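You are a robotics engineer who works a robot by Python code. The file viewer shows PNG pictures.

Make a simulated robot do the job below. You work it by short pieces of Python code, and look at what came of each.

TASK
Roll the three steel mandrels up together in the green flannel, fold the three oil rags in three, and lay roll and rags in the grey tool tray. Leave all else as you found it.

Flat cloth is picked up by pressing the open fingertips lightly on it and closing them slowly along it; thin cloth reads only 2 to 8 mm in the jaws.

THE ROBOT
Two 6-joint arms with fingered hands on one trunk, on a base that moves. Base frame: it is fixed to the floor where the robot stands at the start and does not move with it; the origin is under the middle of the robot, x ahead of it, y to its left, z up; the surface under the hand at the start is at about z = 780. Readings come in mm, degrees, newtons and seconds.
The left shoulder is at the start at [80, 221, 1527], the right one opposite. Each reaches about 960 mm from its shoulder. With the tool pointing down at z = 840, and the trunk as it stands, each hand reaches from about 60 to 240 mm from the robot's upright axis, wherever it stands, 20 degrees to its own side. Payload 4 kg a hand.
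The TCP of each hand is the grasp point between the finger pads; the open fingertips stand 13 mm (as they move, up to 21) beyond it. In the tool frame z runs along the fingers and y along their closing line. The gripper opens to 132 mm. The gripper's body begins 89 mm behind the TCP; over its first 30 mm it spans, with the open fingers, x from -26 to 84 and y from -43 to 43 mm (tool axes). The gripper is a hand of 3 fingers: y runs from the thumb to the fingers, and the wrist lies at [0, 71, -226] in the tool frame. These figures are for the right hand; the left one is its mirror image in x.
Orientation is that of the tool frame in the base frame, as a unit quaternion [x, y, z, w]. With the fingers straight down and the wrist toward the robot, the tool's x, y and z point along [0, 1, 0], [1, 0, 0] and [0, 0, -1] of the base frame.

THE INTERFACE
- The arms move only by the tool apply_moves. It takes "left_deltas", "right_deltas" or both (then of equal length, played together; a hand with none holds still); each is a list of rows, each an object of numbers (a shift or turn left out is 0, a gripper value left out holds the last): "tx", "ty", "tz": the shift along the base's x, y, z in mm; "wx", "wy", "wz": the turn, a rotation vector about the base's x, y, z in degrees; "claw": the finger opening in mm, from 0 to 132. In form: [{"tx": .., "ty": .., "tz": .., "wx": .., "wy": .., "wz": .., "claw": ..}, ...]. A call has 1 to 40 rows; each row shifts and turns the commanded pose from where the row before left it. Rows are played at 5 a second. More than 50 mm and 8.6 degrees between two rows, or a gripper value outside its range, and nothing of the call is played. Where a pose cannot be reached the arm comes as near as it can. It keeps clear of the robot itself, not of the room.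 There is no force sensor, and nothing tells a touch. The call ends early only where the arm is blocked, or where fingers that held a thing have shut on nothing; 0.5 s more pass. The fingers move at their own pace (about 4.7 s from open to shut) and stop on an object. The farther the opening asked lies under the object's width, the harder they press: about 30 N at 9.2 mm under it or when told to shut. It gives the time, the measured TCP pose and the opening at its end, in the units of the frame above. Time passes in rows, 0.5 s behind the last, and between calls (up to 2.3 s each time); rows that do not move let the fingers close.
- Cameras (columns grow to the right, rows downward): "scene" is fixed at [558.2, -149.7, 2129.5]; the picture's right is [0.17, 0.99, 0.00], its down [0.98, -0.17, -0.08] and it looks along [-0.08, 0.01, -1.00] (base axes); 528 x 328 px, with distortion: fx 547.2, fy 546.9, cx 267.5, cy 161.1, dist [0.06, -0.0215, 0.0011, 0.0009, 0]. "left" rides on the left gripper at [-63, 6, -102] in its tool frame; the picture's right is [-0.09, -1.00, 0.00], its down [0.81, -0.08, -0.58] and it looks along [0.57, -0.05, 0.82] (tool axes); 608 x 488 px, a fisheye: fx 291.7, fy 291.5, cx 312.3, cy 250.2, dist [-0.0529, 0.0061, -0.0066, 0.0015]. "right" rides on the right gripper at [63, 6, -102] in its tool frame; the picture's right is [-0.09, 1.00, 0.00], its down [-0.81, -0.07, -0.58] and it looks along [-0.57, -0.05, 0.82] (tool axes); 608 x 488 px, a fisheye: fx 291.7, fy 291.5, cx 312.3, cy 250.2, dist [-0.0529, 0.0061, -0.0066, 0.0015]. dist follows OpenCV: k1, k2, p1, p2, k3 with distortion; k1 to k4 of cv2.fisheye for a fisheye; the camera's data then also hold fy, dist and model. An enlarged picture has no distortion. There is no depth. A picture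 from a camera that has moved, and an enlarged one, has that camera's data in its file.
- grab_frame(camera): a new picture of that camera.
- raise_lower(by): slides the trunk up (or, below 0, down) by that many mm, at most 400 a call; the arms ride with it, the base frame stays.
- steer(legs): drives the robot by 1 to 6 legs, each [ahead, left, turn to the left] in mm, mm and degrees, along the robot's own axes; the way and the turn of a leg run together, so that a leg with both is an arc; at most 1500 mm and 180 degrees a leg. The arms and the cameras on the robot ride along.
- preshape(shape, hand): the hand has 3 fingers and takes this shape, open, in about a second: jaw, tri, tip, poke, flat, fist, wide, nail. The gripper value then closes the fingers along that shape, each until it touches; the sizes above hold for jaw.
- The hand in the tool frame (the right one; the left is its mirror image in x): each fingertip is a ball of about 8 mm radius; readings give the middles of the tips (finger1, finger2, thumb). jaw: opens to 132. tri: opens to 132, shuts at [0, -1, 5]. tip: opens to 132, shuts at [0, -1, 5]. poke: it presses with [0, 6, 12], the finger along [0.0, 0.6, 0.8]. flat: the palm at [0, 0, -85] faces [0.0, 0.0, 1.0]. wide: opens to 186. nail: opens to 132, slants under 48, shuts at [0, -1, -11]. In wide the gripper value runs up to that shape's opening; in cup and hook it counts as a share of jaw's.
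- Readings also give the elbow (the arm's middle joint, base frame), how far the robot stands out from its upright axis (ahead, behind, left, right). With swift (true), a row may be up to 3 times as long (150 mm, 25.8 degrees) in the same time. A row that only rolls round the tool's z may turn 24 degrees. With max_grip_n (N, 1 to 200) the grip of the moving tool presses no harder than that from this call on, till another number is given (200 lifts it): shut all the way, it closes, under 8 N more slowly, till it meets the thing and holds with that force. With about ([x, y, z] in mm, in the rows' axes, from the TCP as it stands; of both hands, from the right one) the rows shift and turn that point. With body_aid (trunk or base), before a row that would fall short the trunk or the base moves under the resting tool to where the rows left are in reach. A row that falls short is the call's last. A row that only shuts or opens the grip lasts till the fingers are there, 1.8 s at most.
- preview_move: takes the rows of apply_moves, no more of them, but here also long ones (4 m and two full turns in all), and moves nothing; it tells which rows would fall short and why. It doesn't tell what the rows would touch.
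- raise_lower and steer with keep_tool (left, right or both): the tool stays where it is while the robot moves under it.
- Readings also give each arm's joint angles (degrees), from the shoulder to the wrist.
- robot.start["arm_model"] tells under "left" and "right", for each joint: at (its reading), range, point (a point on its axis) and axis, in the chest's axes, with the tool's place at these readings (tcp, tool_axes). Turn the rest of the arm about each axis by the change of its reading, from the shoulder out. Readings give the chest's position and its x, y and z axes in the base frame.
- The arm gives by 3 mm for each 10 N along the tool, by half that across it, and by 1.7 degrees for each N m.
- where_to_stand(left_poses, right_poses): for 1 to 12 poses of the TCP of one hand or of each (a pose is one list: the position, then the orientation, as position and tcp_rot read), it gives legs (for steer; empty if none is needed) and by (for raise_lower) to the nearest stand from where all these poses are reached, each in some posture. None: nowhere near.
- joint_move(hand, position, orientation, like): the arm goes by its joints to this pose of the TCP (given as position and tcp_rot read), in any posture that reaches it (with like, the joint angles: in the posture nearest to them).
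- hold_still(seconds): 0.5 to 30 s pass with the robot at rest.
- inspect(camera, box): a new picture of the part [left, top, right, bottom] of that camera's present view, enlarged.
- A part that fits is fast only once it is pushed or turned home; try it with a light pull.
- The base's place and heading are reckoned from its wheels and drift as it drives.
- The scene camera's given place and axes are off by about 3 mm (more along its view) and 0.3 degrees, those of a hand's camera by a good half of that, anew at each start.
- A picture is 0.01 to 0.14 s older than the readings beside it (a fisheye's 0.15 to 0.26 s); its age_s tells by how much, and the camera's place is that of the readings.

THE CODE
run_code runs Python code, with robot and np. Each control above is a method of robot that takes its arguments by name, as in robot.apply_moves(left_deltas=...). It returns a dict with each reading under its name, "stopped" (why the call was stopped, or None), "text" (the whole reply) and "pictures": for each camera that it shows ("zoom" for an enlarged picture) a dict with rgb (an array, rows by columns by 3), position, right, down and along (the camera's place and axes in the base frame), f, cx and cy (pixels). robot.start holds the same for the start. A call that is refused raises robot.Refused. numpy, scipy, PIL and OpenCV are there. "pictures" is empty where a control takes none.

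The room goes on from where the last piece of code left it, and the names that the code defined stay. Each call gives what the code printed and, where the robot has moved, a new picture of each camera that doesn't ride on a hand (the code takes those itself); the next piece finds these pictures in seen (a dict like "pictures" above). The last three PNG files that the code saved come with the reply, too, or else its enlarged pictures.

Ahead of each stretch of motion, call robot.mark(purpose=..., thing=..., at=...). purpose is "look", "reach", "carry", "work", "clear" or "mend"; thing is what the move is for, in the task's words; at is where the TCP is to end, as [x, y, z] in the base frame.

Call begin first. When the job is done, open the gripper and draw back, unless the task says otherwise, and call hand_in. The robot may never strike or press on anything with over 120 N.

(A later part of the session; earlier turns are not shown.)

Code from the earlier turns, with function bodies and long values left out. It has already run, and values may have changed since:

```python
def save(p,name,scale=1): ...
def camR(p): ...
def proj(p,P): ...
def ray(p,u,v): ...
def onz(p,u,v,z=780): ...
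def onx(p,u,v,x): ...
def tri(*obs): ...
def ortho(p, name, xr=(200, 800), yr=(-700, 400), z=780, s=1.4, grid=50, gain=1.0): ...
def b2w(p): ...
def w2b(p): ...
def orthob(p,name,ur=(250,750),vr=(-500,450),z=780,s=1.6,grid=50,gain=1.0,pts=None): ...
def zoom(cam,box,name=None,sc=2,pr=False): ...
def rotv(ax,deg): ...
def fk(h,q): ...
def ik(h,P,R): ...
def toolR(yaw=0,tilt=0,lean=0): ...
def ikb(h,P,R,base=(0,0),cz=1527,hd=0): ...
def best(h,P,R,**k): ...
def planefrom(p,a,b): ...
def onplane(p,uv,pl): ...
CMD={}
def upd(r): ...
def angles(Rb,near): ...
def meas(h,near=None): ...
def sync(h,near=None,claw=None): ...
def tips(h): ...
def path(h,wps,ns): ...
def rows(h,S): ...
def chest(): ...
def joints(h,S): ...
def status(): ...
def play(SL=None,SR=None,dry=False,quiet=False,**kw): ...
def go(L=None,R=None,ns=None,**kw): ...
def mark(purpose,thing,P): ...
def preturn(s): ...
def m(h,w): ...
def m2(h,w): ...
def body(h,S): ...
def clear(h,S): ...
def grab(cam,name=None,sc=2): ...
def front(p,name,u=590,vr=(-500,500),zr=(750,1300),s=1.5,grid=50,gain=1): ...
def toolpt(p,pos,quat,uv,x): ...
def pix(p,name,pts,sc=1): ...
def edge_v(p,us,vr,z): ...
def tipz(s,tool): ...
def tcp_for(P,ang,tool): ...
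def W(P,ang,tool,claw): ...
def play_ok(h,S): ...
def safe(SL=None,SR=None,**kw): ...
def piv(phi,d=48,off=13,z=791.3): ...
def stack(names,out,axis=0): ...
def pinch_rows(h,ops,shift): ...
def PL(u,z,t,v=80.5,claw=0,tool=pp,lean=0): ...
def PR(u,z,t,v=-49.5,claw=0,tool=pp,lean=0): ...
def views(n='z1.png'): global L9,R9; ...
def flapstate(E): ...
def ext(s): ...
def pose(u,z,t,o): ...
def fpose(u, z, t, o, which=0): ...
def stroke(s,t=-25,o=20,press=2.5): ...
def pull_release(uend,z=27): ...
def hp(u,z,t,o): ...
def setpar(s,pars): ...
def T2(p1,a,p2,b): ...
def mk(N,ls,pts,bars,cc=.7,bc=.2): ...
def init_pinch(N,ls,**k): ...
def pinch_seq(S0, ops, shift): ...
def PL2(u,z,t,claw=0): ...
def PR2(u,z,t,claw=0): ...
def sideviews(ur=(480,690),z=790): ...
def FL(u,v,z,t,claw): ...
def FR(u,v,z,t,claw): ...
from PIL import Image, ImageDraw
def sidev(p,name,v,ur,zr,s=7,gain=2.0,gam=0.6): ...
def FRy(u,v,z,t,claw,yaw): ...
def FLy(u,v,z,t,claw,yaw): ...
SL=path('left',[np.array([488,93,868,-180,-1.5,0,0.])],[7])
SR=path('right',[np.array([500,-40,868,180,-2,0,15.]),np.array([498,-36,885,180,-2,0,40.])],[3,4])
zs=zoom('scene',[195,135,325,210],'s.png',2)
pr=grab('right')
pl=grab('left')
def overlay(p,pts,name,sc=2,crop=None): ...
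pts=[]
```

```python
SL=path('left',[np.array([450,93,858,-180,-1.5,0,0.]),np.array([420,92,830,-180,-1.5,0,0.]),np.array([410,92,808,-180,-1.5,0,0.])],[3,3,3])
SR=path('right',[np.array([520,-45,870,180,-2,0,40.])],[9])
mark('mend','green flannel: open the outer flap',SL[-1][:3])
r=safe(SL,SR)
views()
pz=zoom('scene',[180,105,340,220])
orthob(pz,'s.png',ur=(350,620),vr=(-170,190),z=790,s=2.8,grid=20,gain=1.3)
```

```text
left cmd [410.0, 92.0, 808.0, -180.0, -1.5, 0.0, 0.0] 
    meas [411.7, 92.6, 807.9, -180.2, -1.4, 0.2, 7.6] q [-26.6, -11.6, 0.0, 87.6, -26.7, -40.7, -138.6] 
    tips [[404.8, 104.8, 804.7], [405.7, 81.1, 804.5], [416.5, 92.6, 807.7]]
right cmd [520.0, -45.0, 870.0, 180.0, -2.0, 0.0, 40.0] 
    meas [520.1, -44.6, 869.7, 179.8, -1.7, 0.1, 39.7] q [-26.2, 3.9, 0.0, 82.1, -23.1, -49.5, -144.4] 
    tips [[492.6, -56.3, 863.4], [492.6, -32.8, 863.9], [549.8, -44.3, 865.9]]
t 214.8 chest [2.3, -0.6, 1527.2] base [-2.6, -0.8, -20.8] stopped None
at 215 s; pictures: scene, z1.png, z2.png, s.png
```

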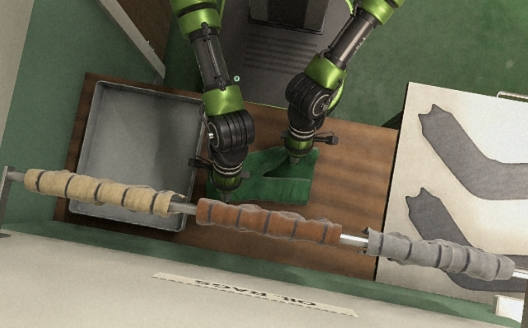

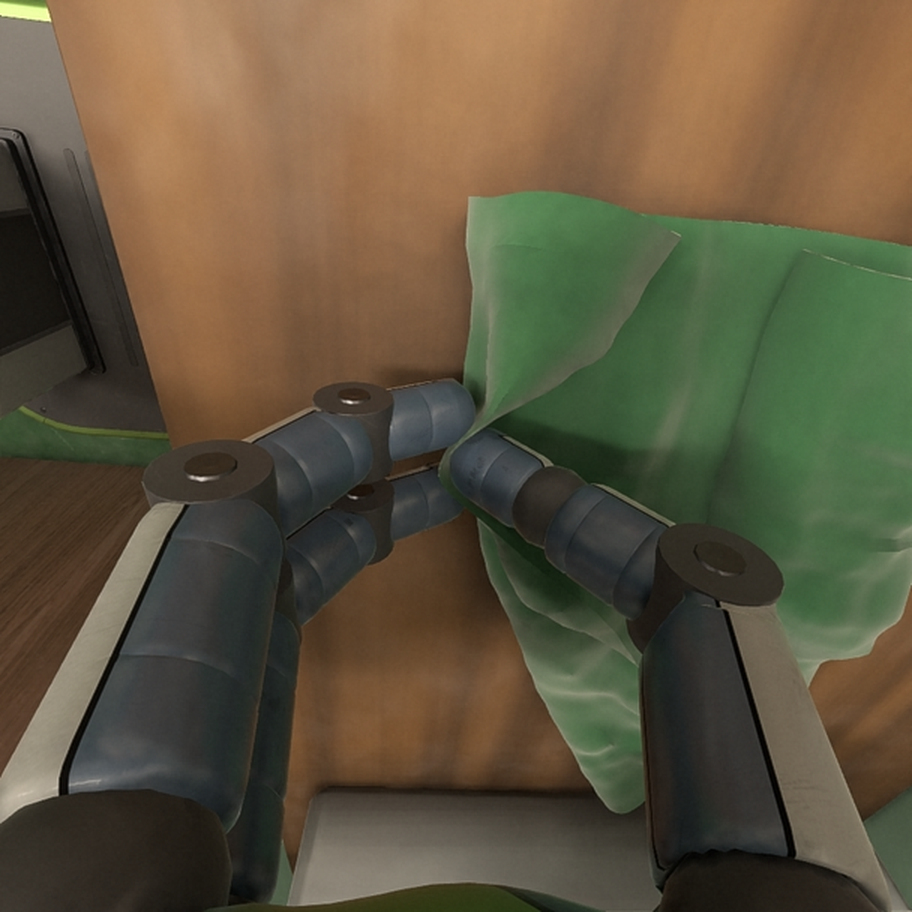

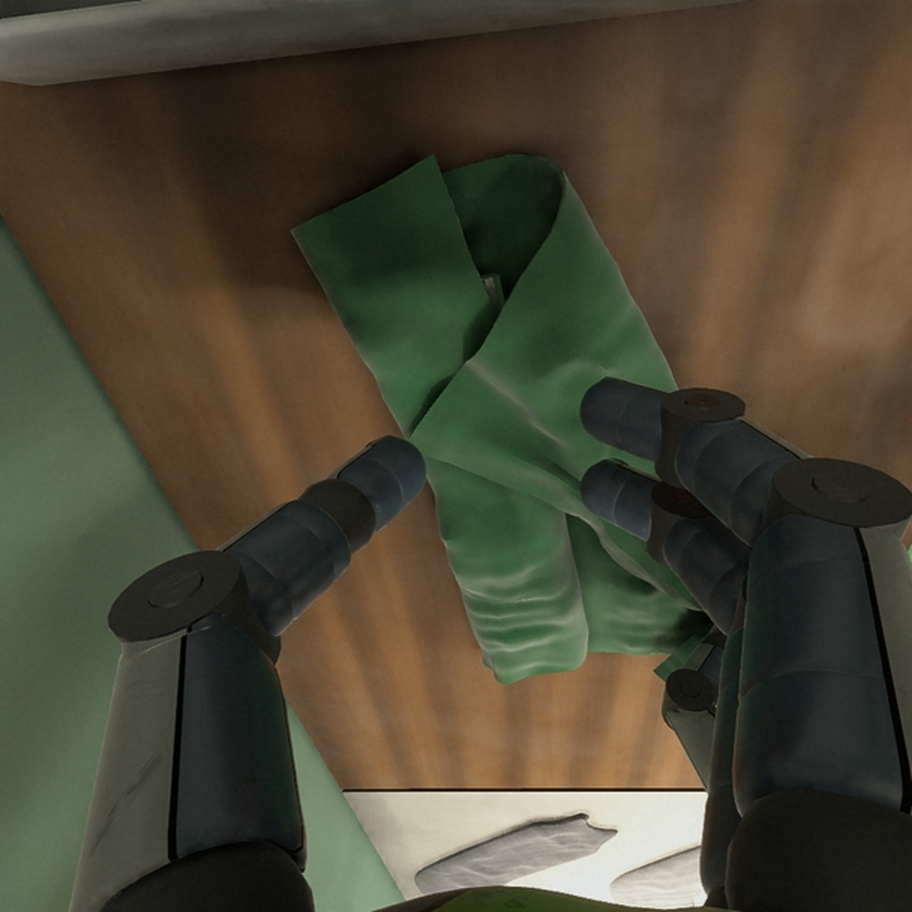

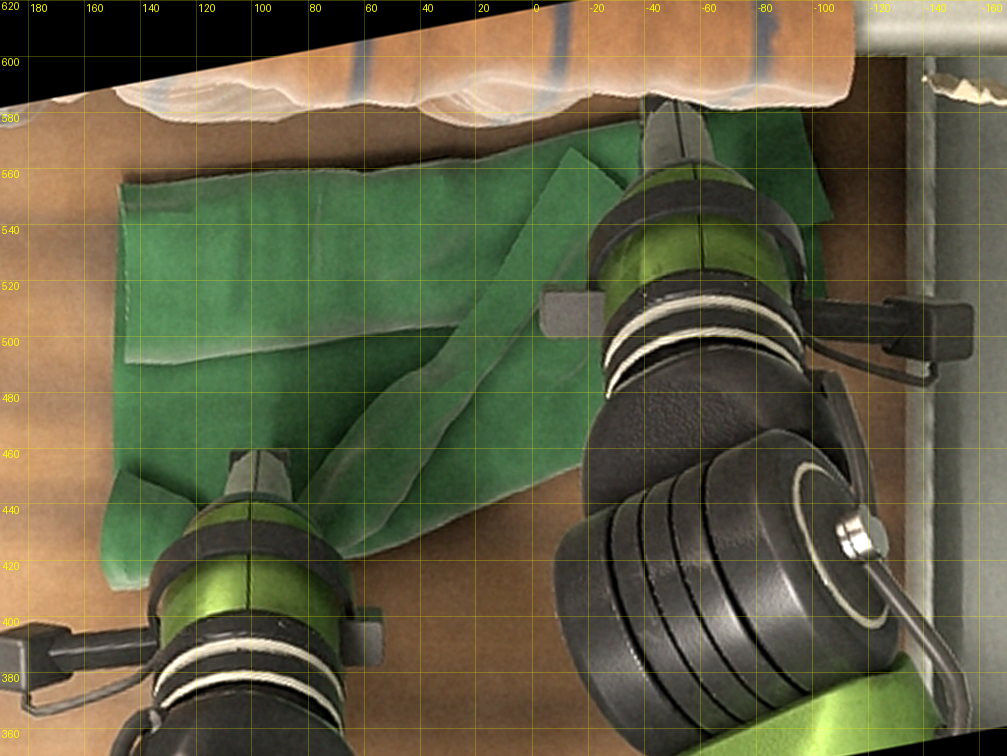

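```python
def TL(u,v,z,t,claw,yaw=-180): return W((u,v,z),(yaw,t,0),(0,-claw/2-8.5,4),claw)
def TR(u,v,z,t,claw,yaw=180): return W((u,v,z),(yaw,t,0),(0,-claw/2-8.5,4),claw)
c_=14
L=[TL(417,92,806,-1,12),TL(415,92,801,0,24),TL(395,92,795,1,24),TL(370,92,794,1,24),TL(366,95,815,0,22),TL(400,98,835,-2,19),TL(440,98,838,-2,19)]
R=[FRy(535,-25,835,-9,24,180),FRy(547,-14,802.8,-14,c_,180),FRy(505,-35,802,-14,c_,180),FRy(478,-49,796.5,-14,c_,180),FRy(445,-65,792,-14,c_,180),FRy(394,-90,791,-14,c_,180),FRy(385,-88,830,-12,c_,180)]
ns=[3,4,4,3,3,5,4]
SL=path('left',L,ns); SR=path('right',R,ns)
SL[:7,6]=[14,18,22,24,24,24,24]
mark('mend','green flannel: lay the free part out flat',SR[-1][:3])
r=safe(SL,SR)
views()
pz=zoom('scene',[180,105,340,220])
orthob(pz,'s.png',ur=(330,620),vr=(-170,190),z=790,s=2.8,grid=20,gain=1.3)
```

```text
left cmd [421.9, 98.0, 841.4, -180.0, -2.0, 0.0, 19.0] 
    meas [423.6, 98.2, 840.9, -180.2, -1.7, 0.1, 18.9] q [-24.6, -12.1, 0.0, 93.6, -23.1, -44.7, -144.3] 
    tips [[407.1, 109.6, 836.2], [405.5, 86.3, 835.2], [441.5, 97.6, 837.8]]
right cmd [398.6, -88.0, 838.0, 180.0, -12.0, 0.0, 14.0] 
    meas [398.6, -87.3, 837.9, 179.9, -12.1, 0.1, 13.2] q [-33.7, -18.4, 0.0, 95.1, -44.6, -38.7, -120.3] 
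    tips [[385.0, -99.7, 829.1], [385.5, -75.5, 830.2], [414.9, -88.1, 837.0]]
t 220.6 chest [1.4, -0.6, 1527.2] base [-2.6, -0.8, -20.8] stopped None
at 221 s; pictures: scene, z1.png, z2.png, s.png
```

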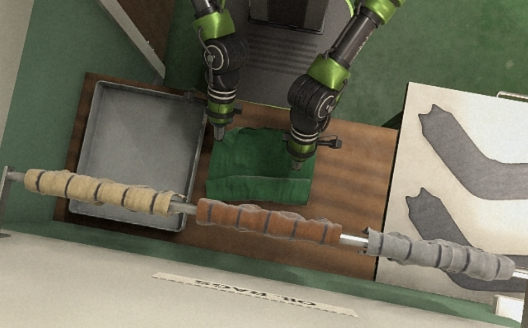

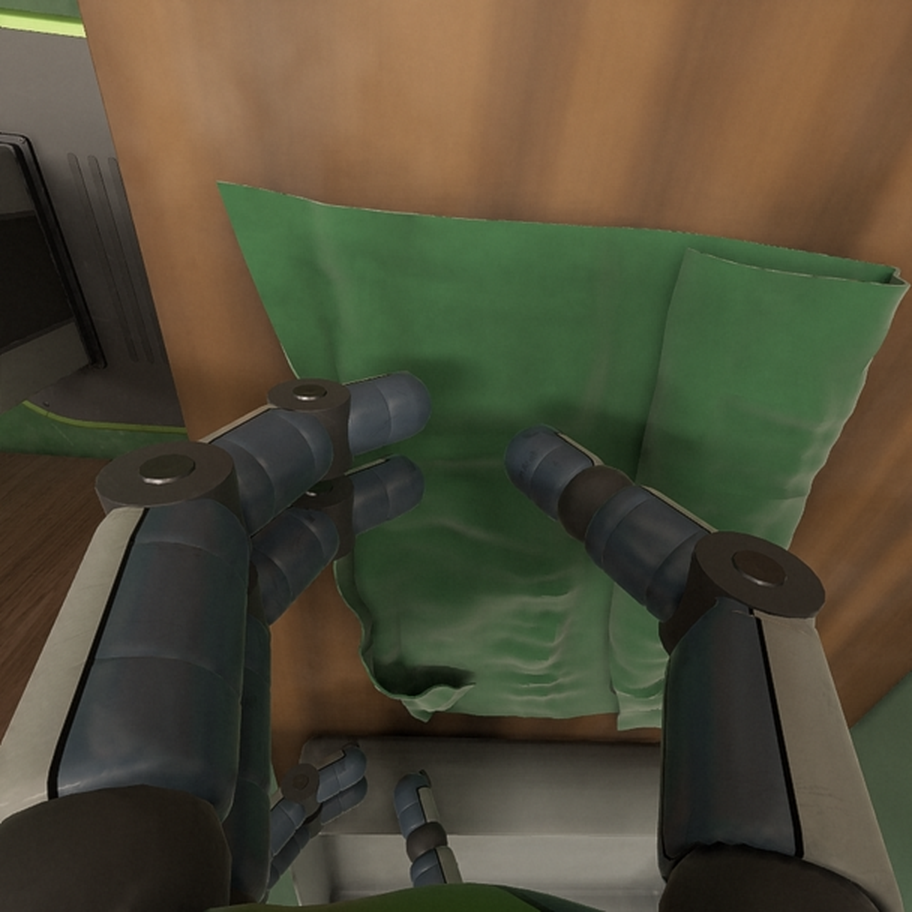

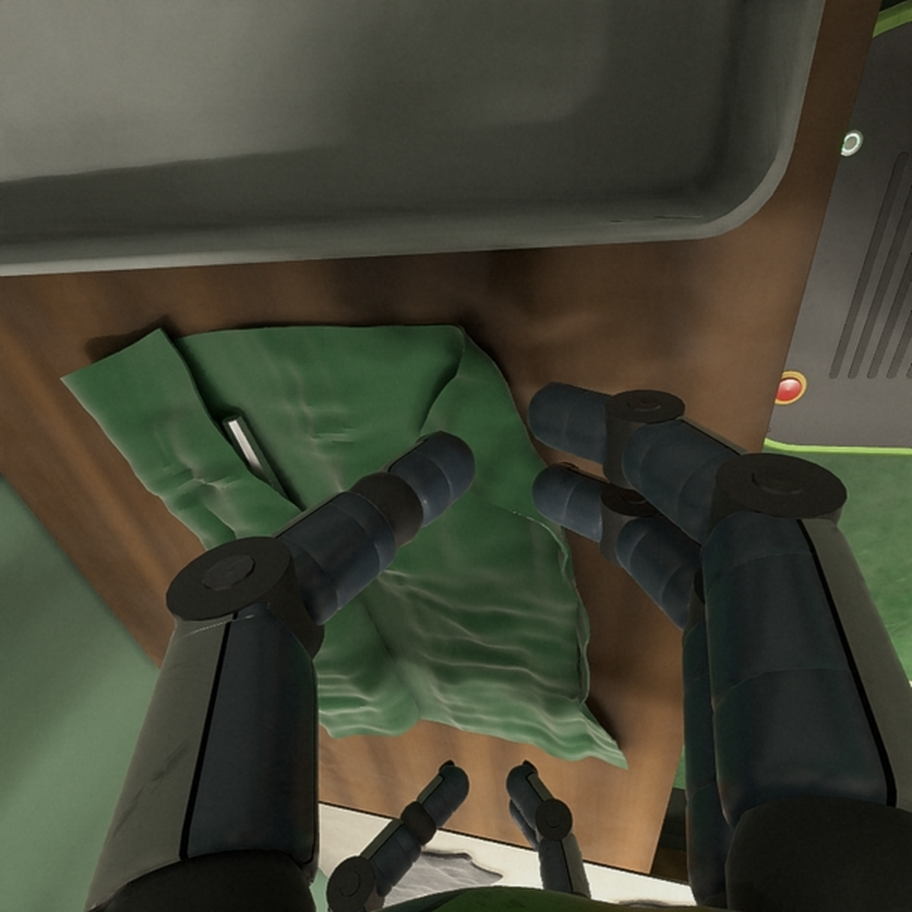

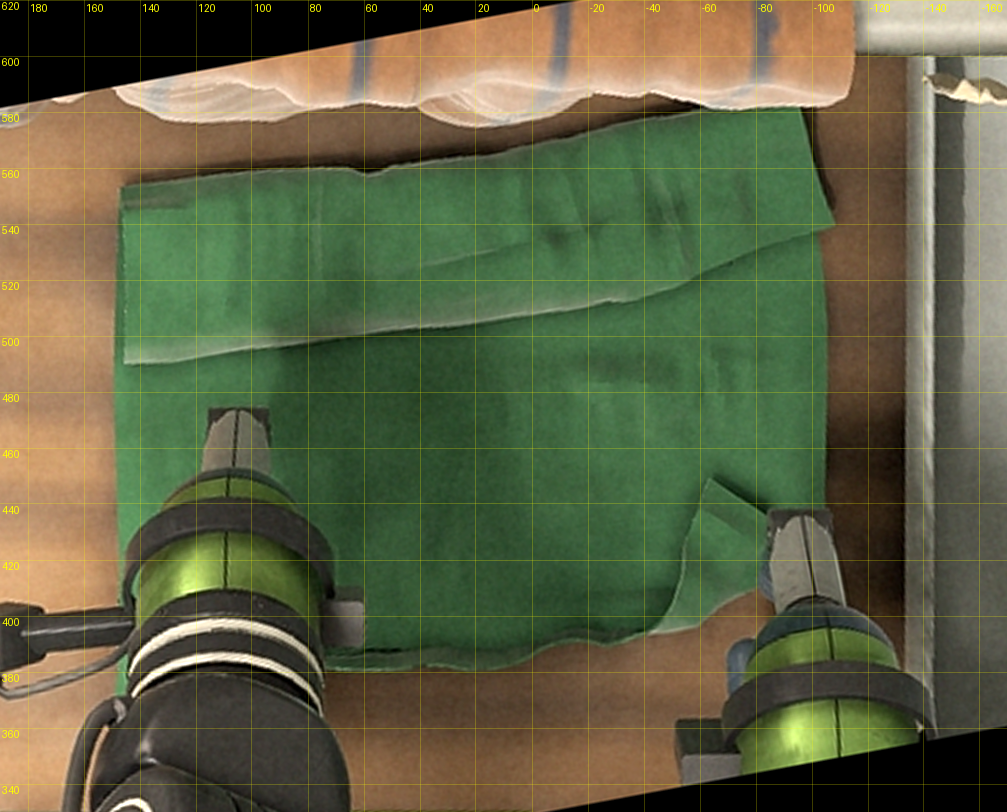

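```python
pr=grab('right'); pl=grab('left')
pts=[]
for z in (785,790,795,800,805,810):
    P=w2b(onz(pz,*proj(pz,b2w(np.array([449,-63,790.])))[0],z)); pts.append((P,str(z),'red'))
overlay(pr,pts,'o.png',5,crop=(230,170,420,330))
overlay(pl,pts,'ol.png',6,crop=(250,320,380,420))
orthob(pr,'or.png',ur=(470,610),vr=(-130,100),z=790,s=4.5,grid=20,gain=1.5)
```

```text
at 221 s; pictures: o.png, ol.png, or.png
```

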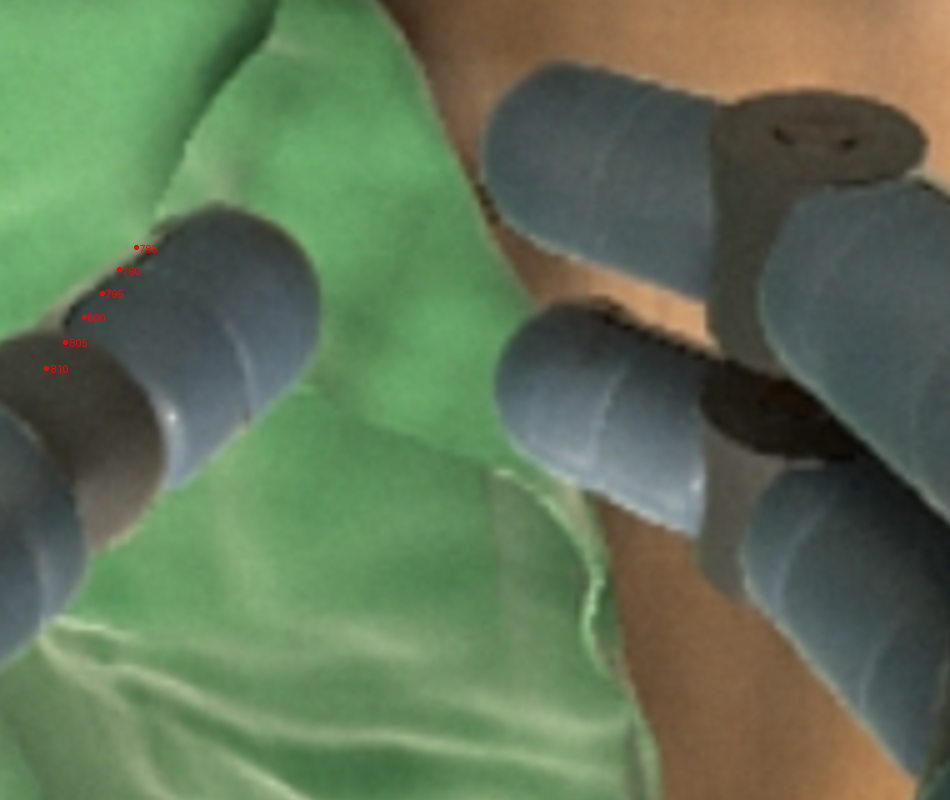

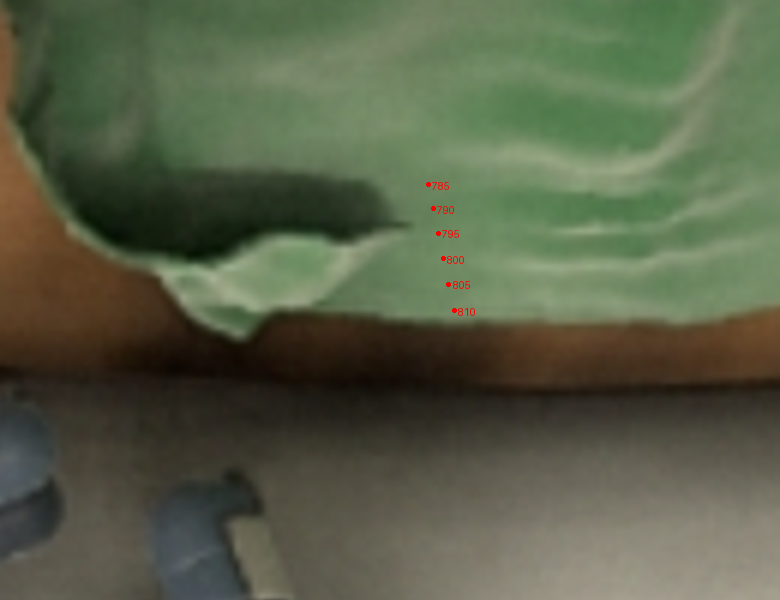

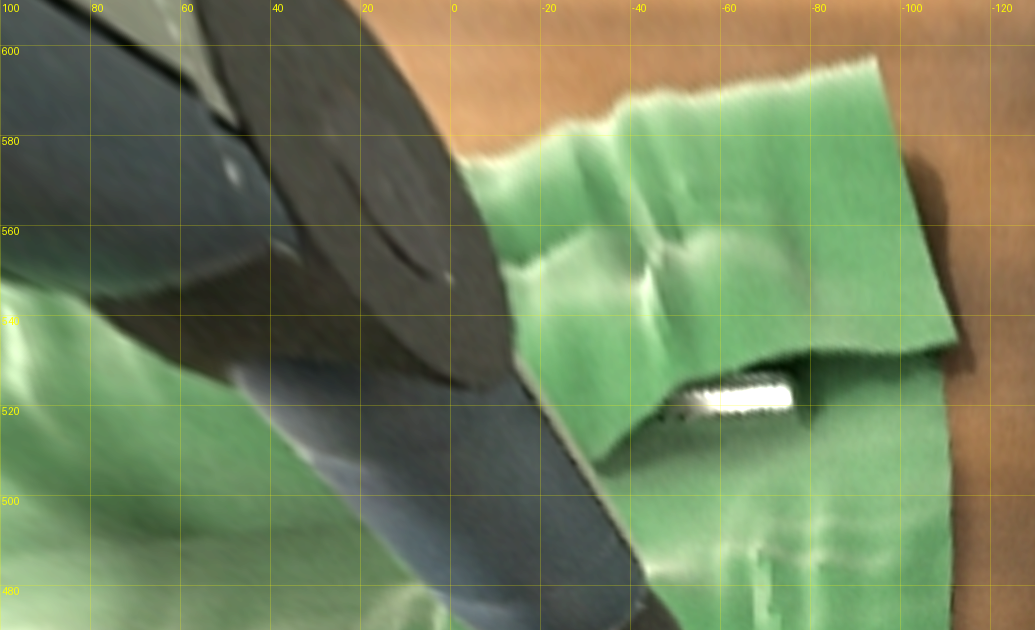

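```python
R=[TR(445,-58,825,-2,30),TR(460,-46,800,5,44),TR(456,-49,792.6,6,45),TR(428,-69,792.4,6,45),TR(398,-88,792.2,6,45),TR(378,-93,794,6,45),TR(385,-88,830,3,36),FRy(470,-45,835,-1,24,181),FRy(540,-22,820,-1.5,19,184)]
ns=[4,2,2,3,3,2,3,4,3]
SR=path('right',R,ns)
SLb=path('left',[FLy(480,97,828,-1.5,19,-178),FLy(534,96,820,-1.5,19,-176)],[4,3])
SL=np.vstack([np.tile(CMD['left'],(len(SR)-len(SLb),1)),SLb])
mark('mend','green flannel: turn the last corner flat',SR[15][:3])
r=safe(SL,SR)
views()
pz=zoom('scene',[180,105,340,220])
orthob(pz,'s.png',ur=(330,620),vr=(-170,190),z=790,s=2.8,grid=20,gain=1.3)
```

```text
left cmd [551.3, 97.2, 825.5, -176.0, -1.5, 0.0, 19.0] 
    meas [552.5, 97.1, 825.4, -175.9, -1.4, 0.2, 18.9] q [-18.0, 7.8, 0.0, 69.8, -22.5, -40.3, -145.4] 
    tips [[535.2, 107.1, 820.7], [535.3, 83.8, 819.8], [570.4, 97.8, 822.2]]
right cmd [557.3, -20.8, 825.5, 184.0, -1.5, 0.0, 19.0] 
    meas [556.7, -20.1, 825.1, 184.1, -1.4, -0.2, 17.8] q [-26.1, 13.1, 0.0, 62.7, -23.0, -38.7, -144.8] 
    tips [[541.2, -33.6, 818.8], [537.9, -8.8, 818.1], [574.7, -19.3, 821.5]]
t 226.8 chest [2.8, -0.9, 1527.2] base [-2.6, -0.8, -20.8] stopped None
at 227 s; pictures: scene, z1.png, z2.png, s.png
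```

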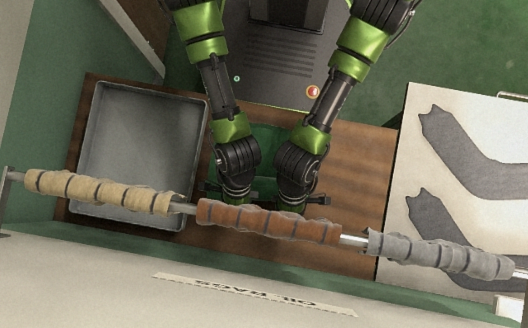

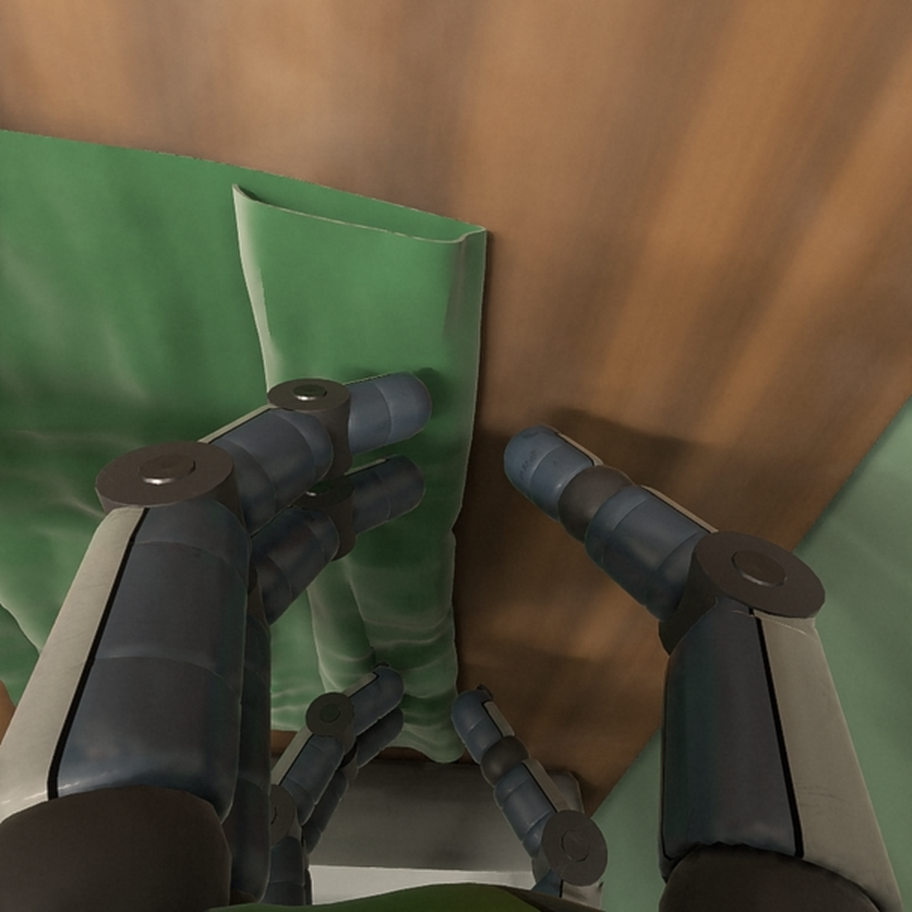

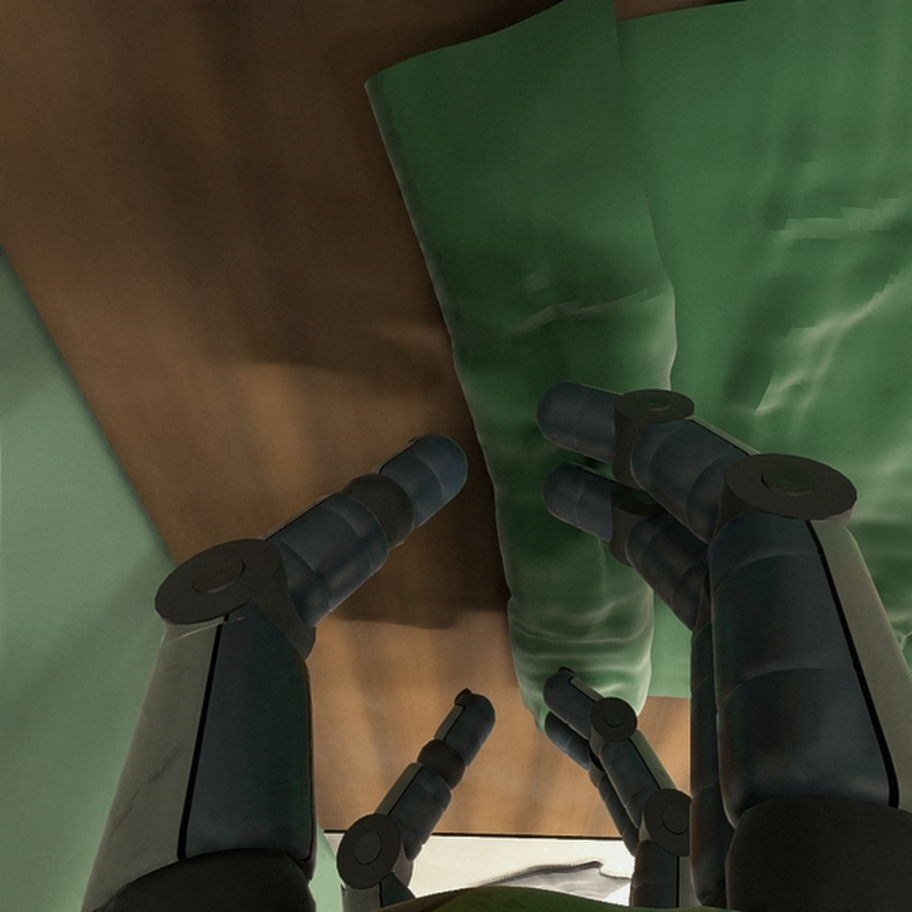

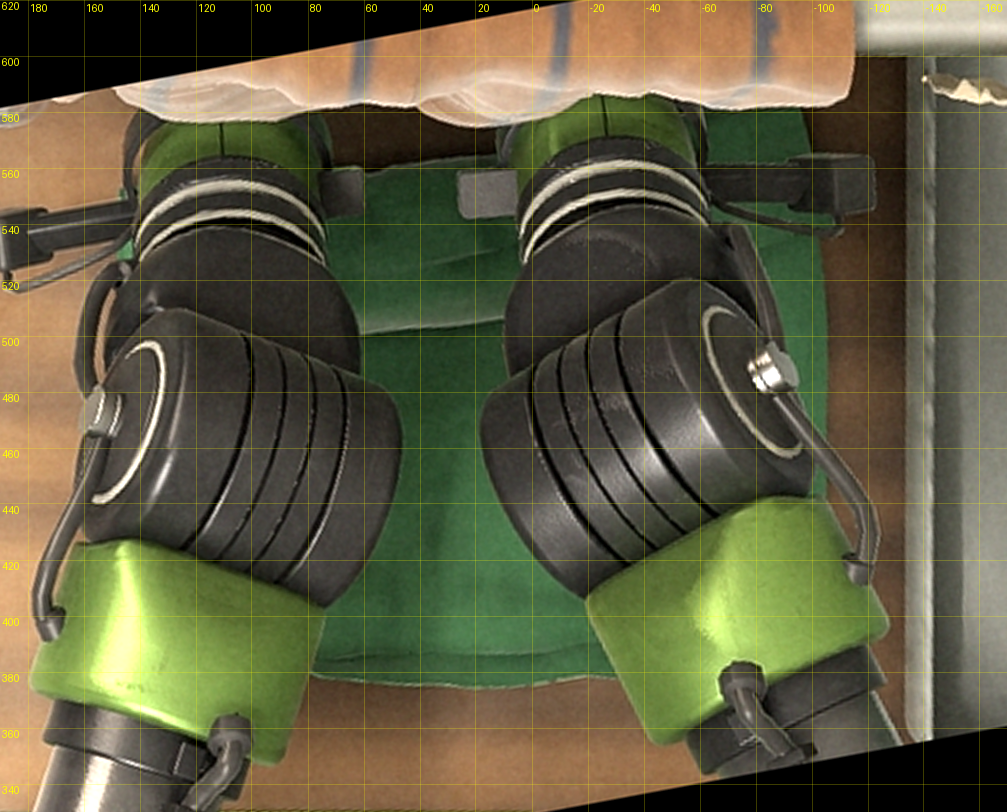

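```python
c_=19
L=[FLy(535,93,802.6,-1.5,c_,-176),FLy(480,89,802.8,-1.5,c_,-177)]
R=[FRy(547,-30,799.0,-1.5,c_,184),FRy(476,-35,799.0,-1.5,c_,182)]
ns=[3,10]
SL=path('left',L,ns); SR=path('right',R,ns)
mark('work','green flannel: roll the mandrels up',SL[-1][:3])
r=safe(SL,SR)
views()
pz=zoom('scene',[180,105,340,220])
orthob(pz,'s.png',ur=(330,620),vr=(-170,190),z=790,s=2.8,grid=20,gain=1.3)
```

```text
left cmd [497.3, 89.9, 808.3, -177.0, -1.5, 0.0, 19.0] 
    meas [498.6, 90.2, 808.0, -177.0, -1.5, 0.3, 18.9] q [-21.4, 0.8, 0.0, 75.0, -25.3, -39.7, -141.1] 
    tips [[480.1, 101.4, 802.6], [482.0, 77.7, 802.8], [516.5, 90.5, 804.9]]
right cmd [493.4, -34.4, 804.5, 182.0, -1.5, 0.0, 19.0] 
    meas [493.6, -34.1, 805.0, 182.1, -1.4, 0.0, 18.9] q [-28.8, 3.8, 0.0, 71.0, -27.6, -39.8, -137.6] 
    tips [[476.4, -47.5, 799.3], [474.0, -22.4, 799.3], [513.1, -32.9, 801.1]]
t 229.7 chest [2.4, -0.8, 1527.2] base [-2.6, -0.8, -20.8] stopped None
at 230 s; pictures: scene, z1.png, z2.png, s.png
```

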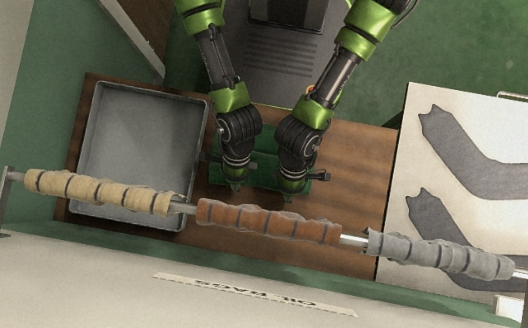

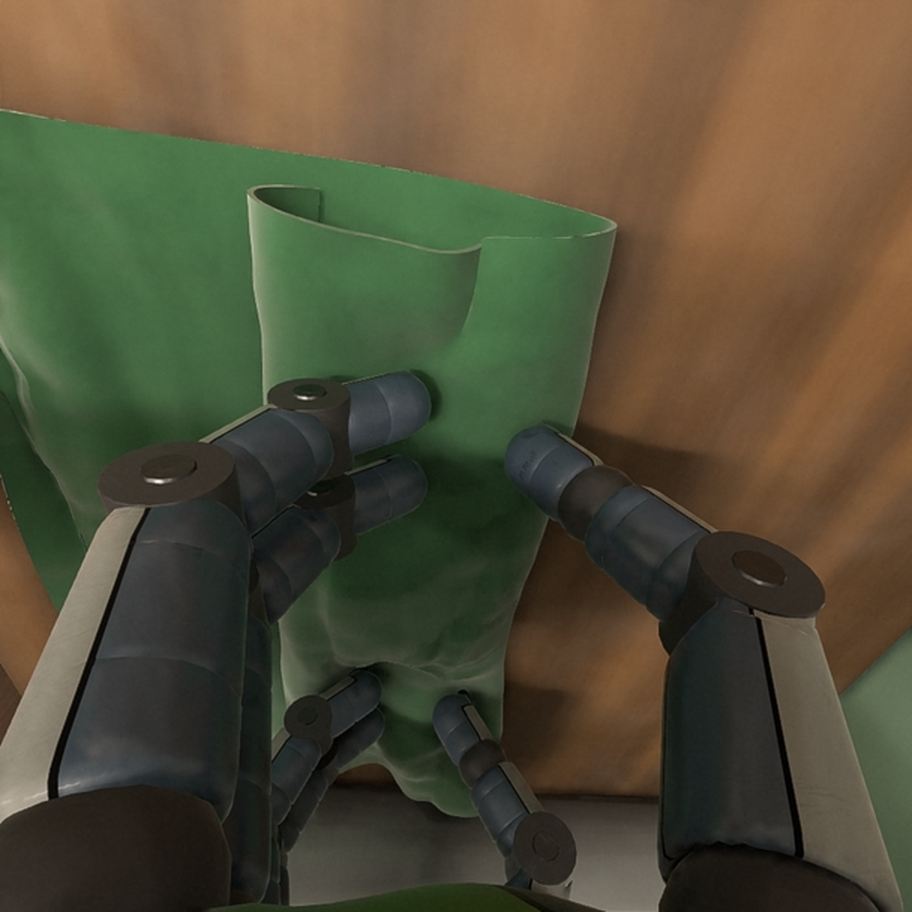

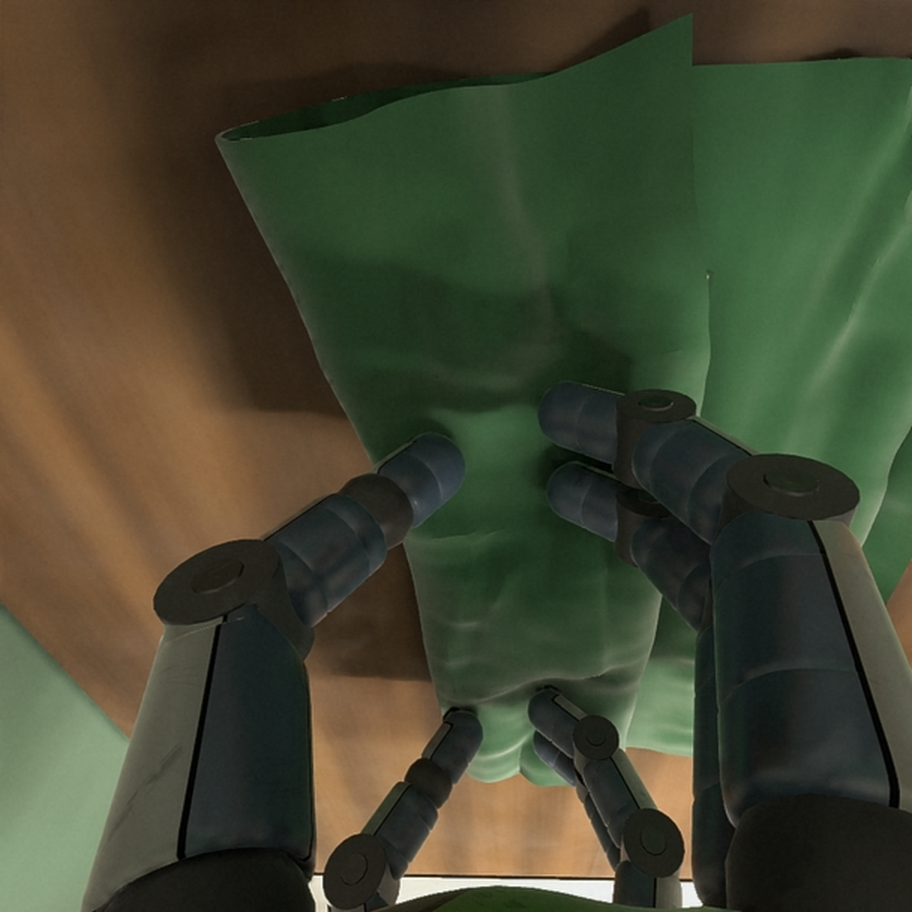

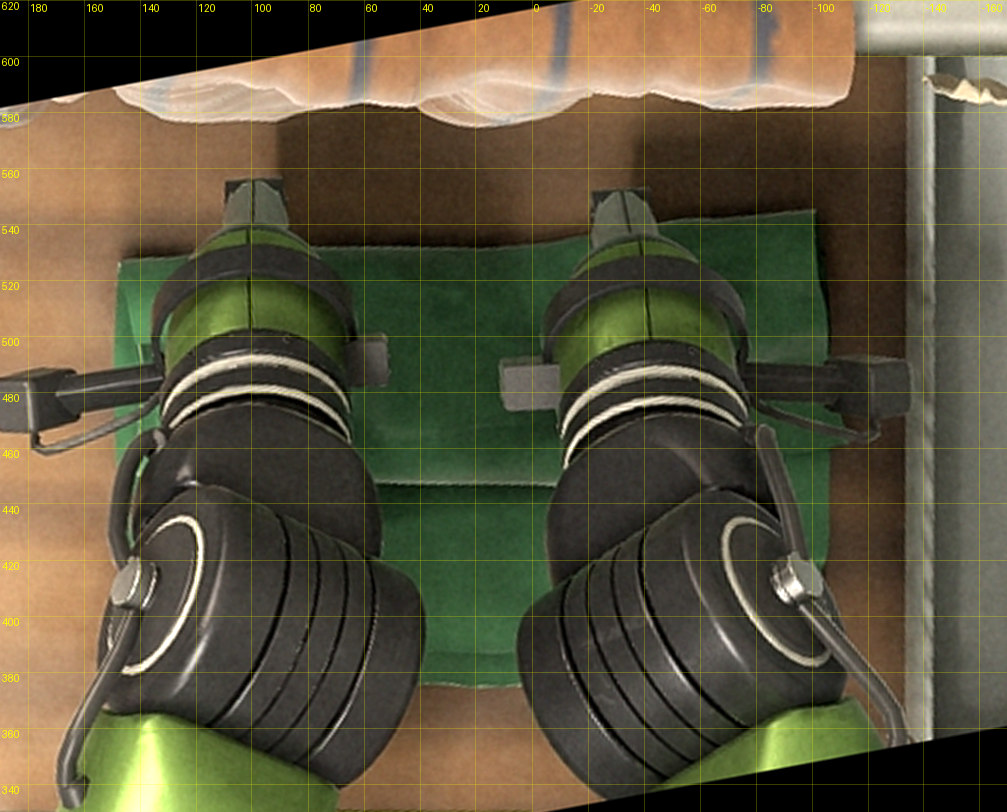

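```python
L=[FLy(474,88,816,-4,26,-178),FLy(438,84,812,-13,40,-179),FLy(432,83,791.3,-19,48,-179),FLy(496,83,791.0,-20,48,-179)]
R=[FRy(470,-33,813,-4,26,181),FRy(440,-28,810,-13,40,181),FRy(434,-27,791.0,-19,48,181),FRy(501,-27,790.7,-20,48,181)]
ns=[2,4,3,9]
SL=path('left',L,ns); SR=path('right',R,ns)
mark('work','green flannel: tuck the hem against the mandrels',SL[-1][:3])
r=safe(SL,SR)
views()
pl=grab('left'); pr=grab('right')
orthob(pl,'ol.png',ur=(440,600),vr=(-130,180),z=792,s=3.6,grid=20,gain=1.4)
orthob(pr,'or.png',ur=(440,600),vr=(-130,180),z=792,s=3.6,grid=20,gain=1.7)
stack(['ol.png','or.png'],'o.png',0); views()
```

```text
left cmd [524.4, 83.5, 806.6, -179.0, -20.0, 0.0, 48.0] 
    meas [525.7, 83.6, 805.8, -179.1, -19.9, -0.2, 47.0] q [-25.0, -1.9, 0.0, 71.1, -63.3, -25.4, -105.5] 
    tips [[497.2, 94.8, 789.5], [497.2, 71.5, 788.9], [557.4, 84.3, 812.9]]
right cmd [529.4, -26.5, 806.3, 181.0, -20.0, 0.0, 48.0] 
    meas [528.9, -26.5, 806.2, 181.0, -20.1, 0.3, 47.5] q [-32.5, 2.6, 0.0, 66.0, -66.8, -29.7, -99.4] 
    tips [[500.1, -39.0, 789.5], [498.9, -14.5, 790.3], [561.3, -26.0, 813.4]]
t 234.0 chest [2.2, -0.6, 1527.2] base [-2.6, -0.8, -20.8] stopped None
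at 234 s; pictures: scene, o.png, z1.png, z2.png
```

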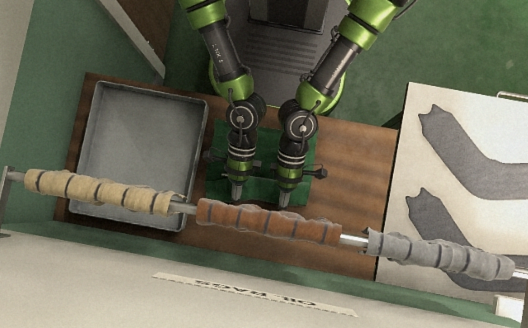

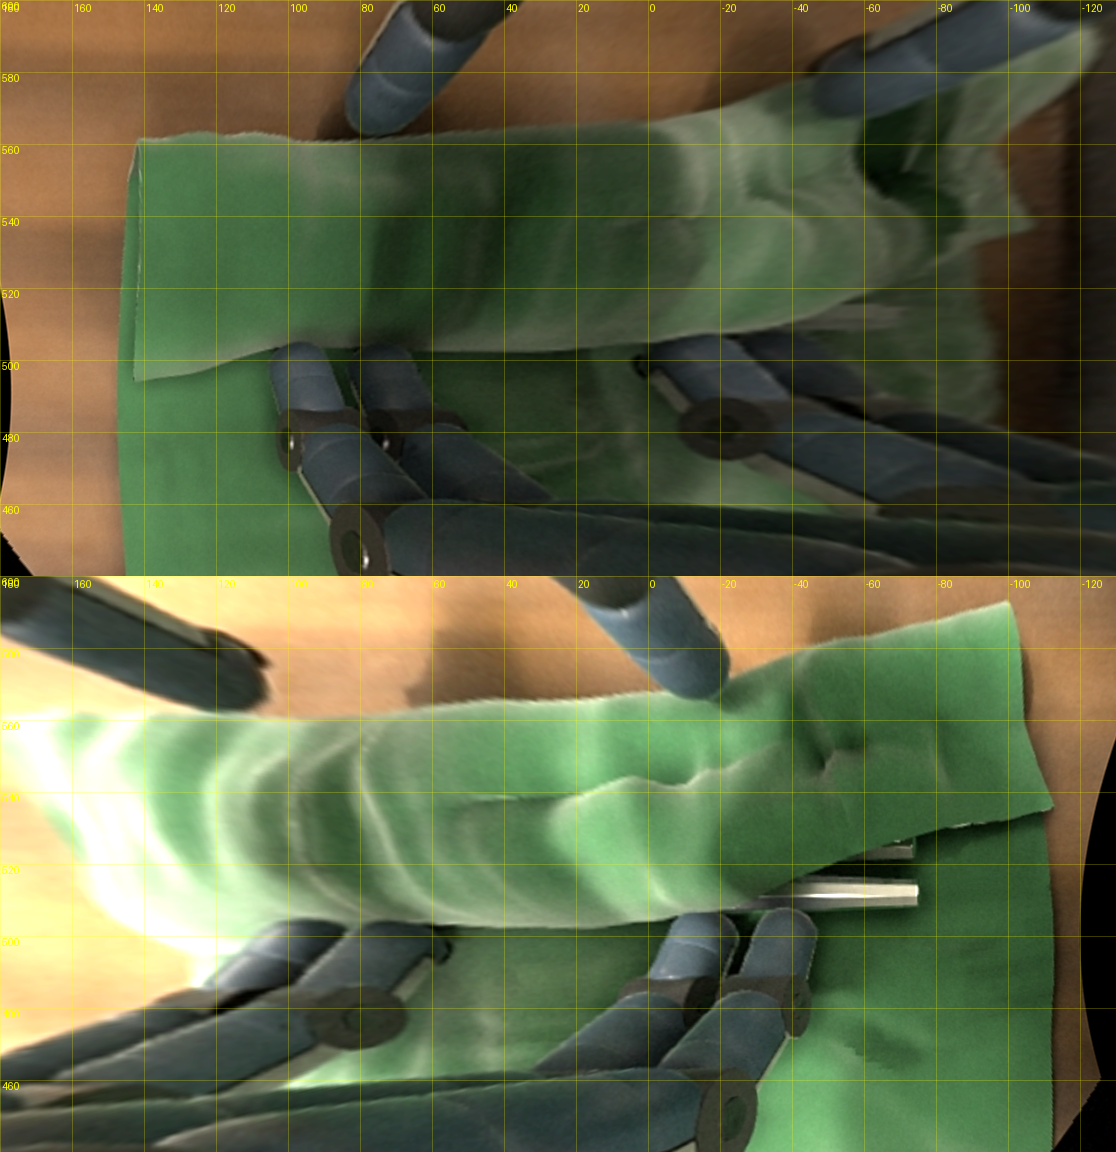

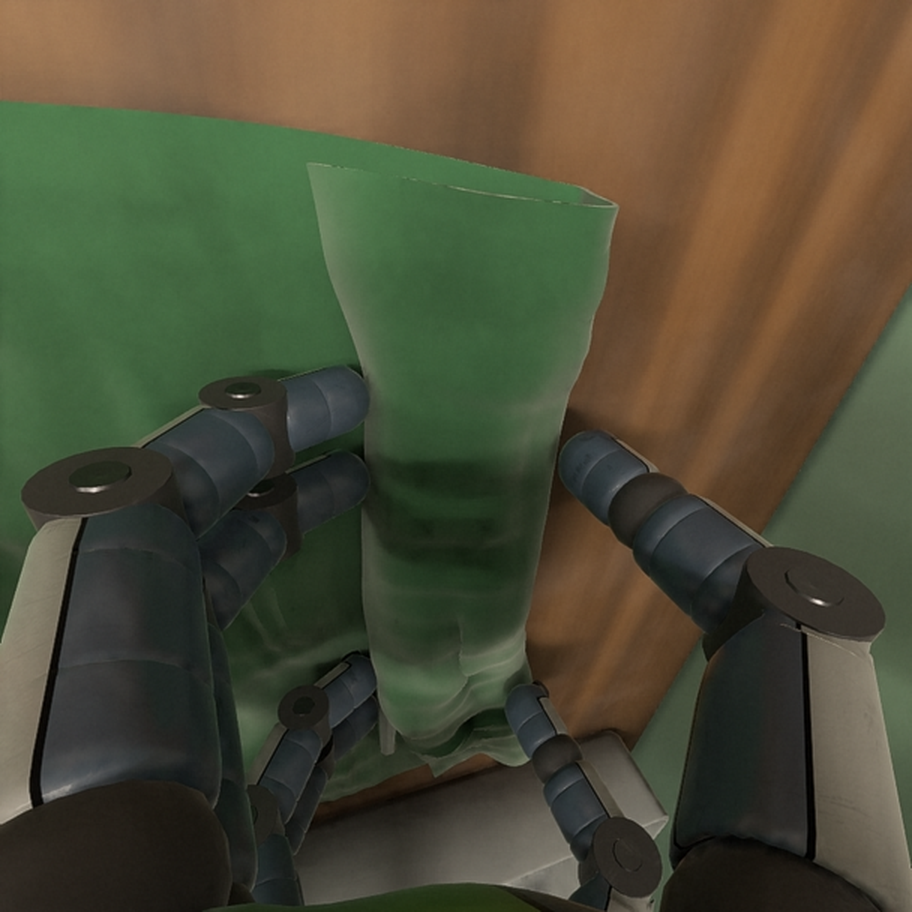

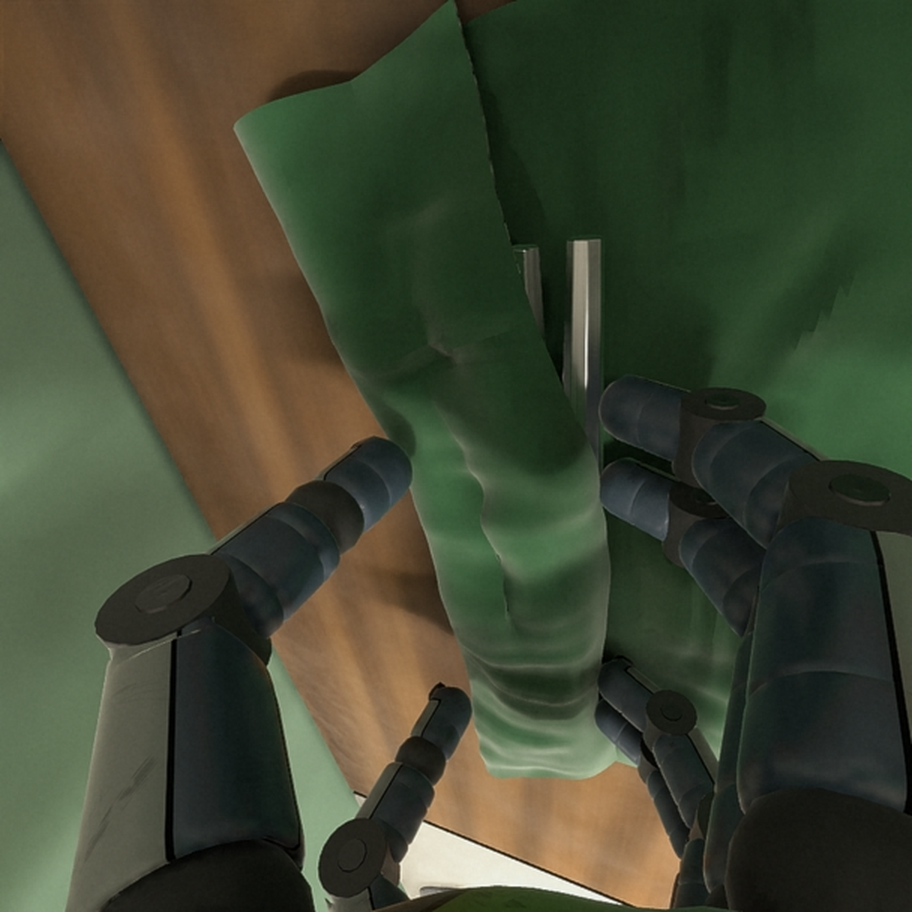

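```python
def FT(Fu,Fz,Tu,Tz,v,yaw):
    d=np.hypot(Tu-Fu,Tz-Fz); claw=d-16.5
    t=-np.degrees(np.arctan2(Tz-Fz,Tu-Fu))+np.degrees(1/d)
    return W((Fu,v,Fz),(yaw,t,0),(0,claw/2+8,5),claw)
L=[FT(485,792.5,548,804.5,83,-179),FT(482,792.5,533,804.5,83,-179),FT(482,792.5,517,804.5,83,-179)]
R=[FT(496,791.5,548,800.5,-28,181),FT(494,791.5,529,800.5,-28,181),FT(485,791.5,513,800.5,-28,181)]
print(np.round(L,1),np.round(R,1))
ns=[4,4,4]
SL=path('left',L,ns); SR=path('right',R,ns)
mark('work','green flannel: roll the mandrels onto the hem',SL[-1][:3])
r=safe(SL,SR)
def both(ur=(420,600),z=792):
    pl=grab('left'); pr=grab('right')
    orthob(pl,'ol.png',ur=ur,vr=(-130,180),z=z,s=3.6,grid=20,gain=1.4)
    orthob(pr,'or.png',ur=ur,vr=(-130,180),z=z,s=3.6,grid=20,gain=1.7)
    stack(['ol.png','or.png'],'o.png',0); views()
both()
```

```text
[[ 515.5   83.5  802.9 -179.    -9.9    0.    47.6]
 [ 506.3   83.4  802.8 -179.   -12.1    0.    35.9]
 [ 497.9   83.3  802.7 -179.   -17.4    0.    20.5]] [[521.1 -27.6 800.4 181.   -8.7   0.   36.3]
 [510.3 -27.7 800.3 181.  -12.8   0.   19.6]
 [497.5 -27.8 800.3 181.  -15.9   0.   12.9]]
left cmd [497.9, 83.3, 802.7, -179.0, -17.4, 0.0, 20.5] 
    meas [499.3, 82.9, 802.4, -179.2, -17.3, -0.0, 20.2] q [-26.2, -4.6, 0.0, 74.6, -57.0, -27.2, -110.7] 
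    tips [[484.3, 94.7, 792.2], [483.7, 71.1, 792.0], [520.8, 83.8, 803.7]]
right cmd [497.5, -27.8, 800.3, 181.0, -15.9, 0.0, 12.9] 
    meas [497.5, -27.9, 800.0, 180.9, -15.8, -0.1, 9.2] q [-33.7, -0.2, 0.0, 70.0, -57.3, -32.1, -107.3] 
    tips [[487.5, -40.4, 791.9], [488.4, -16.4, 793.1], [510.0, -27.7, 799.6]]
t 237.9 chest [2.0, -0.6, 1527.2] base [-2.6, -0.8, -20.8] stopped None
at 238 s; pictures: scene, o.png, z1.png, z2.png
```

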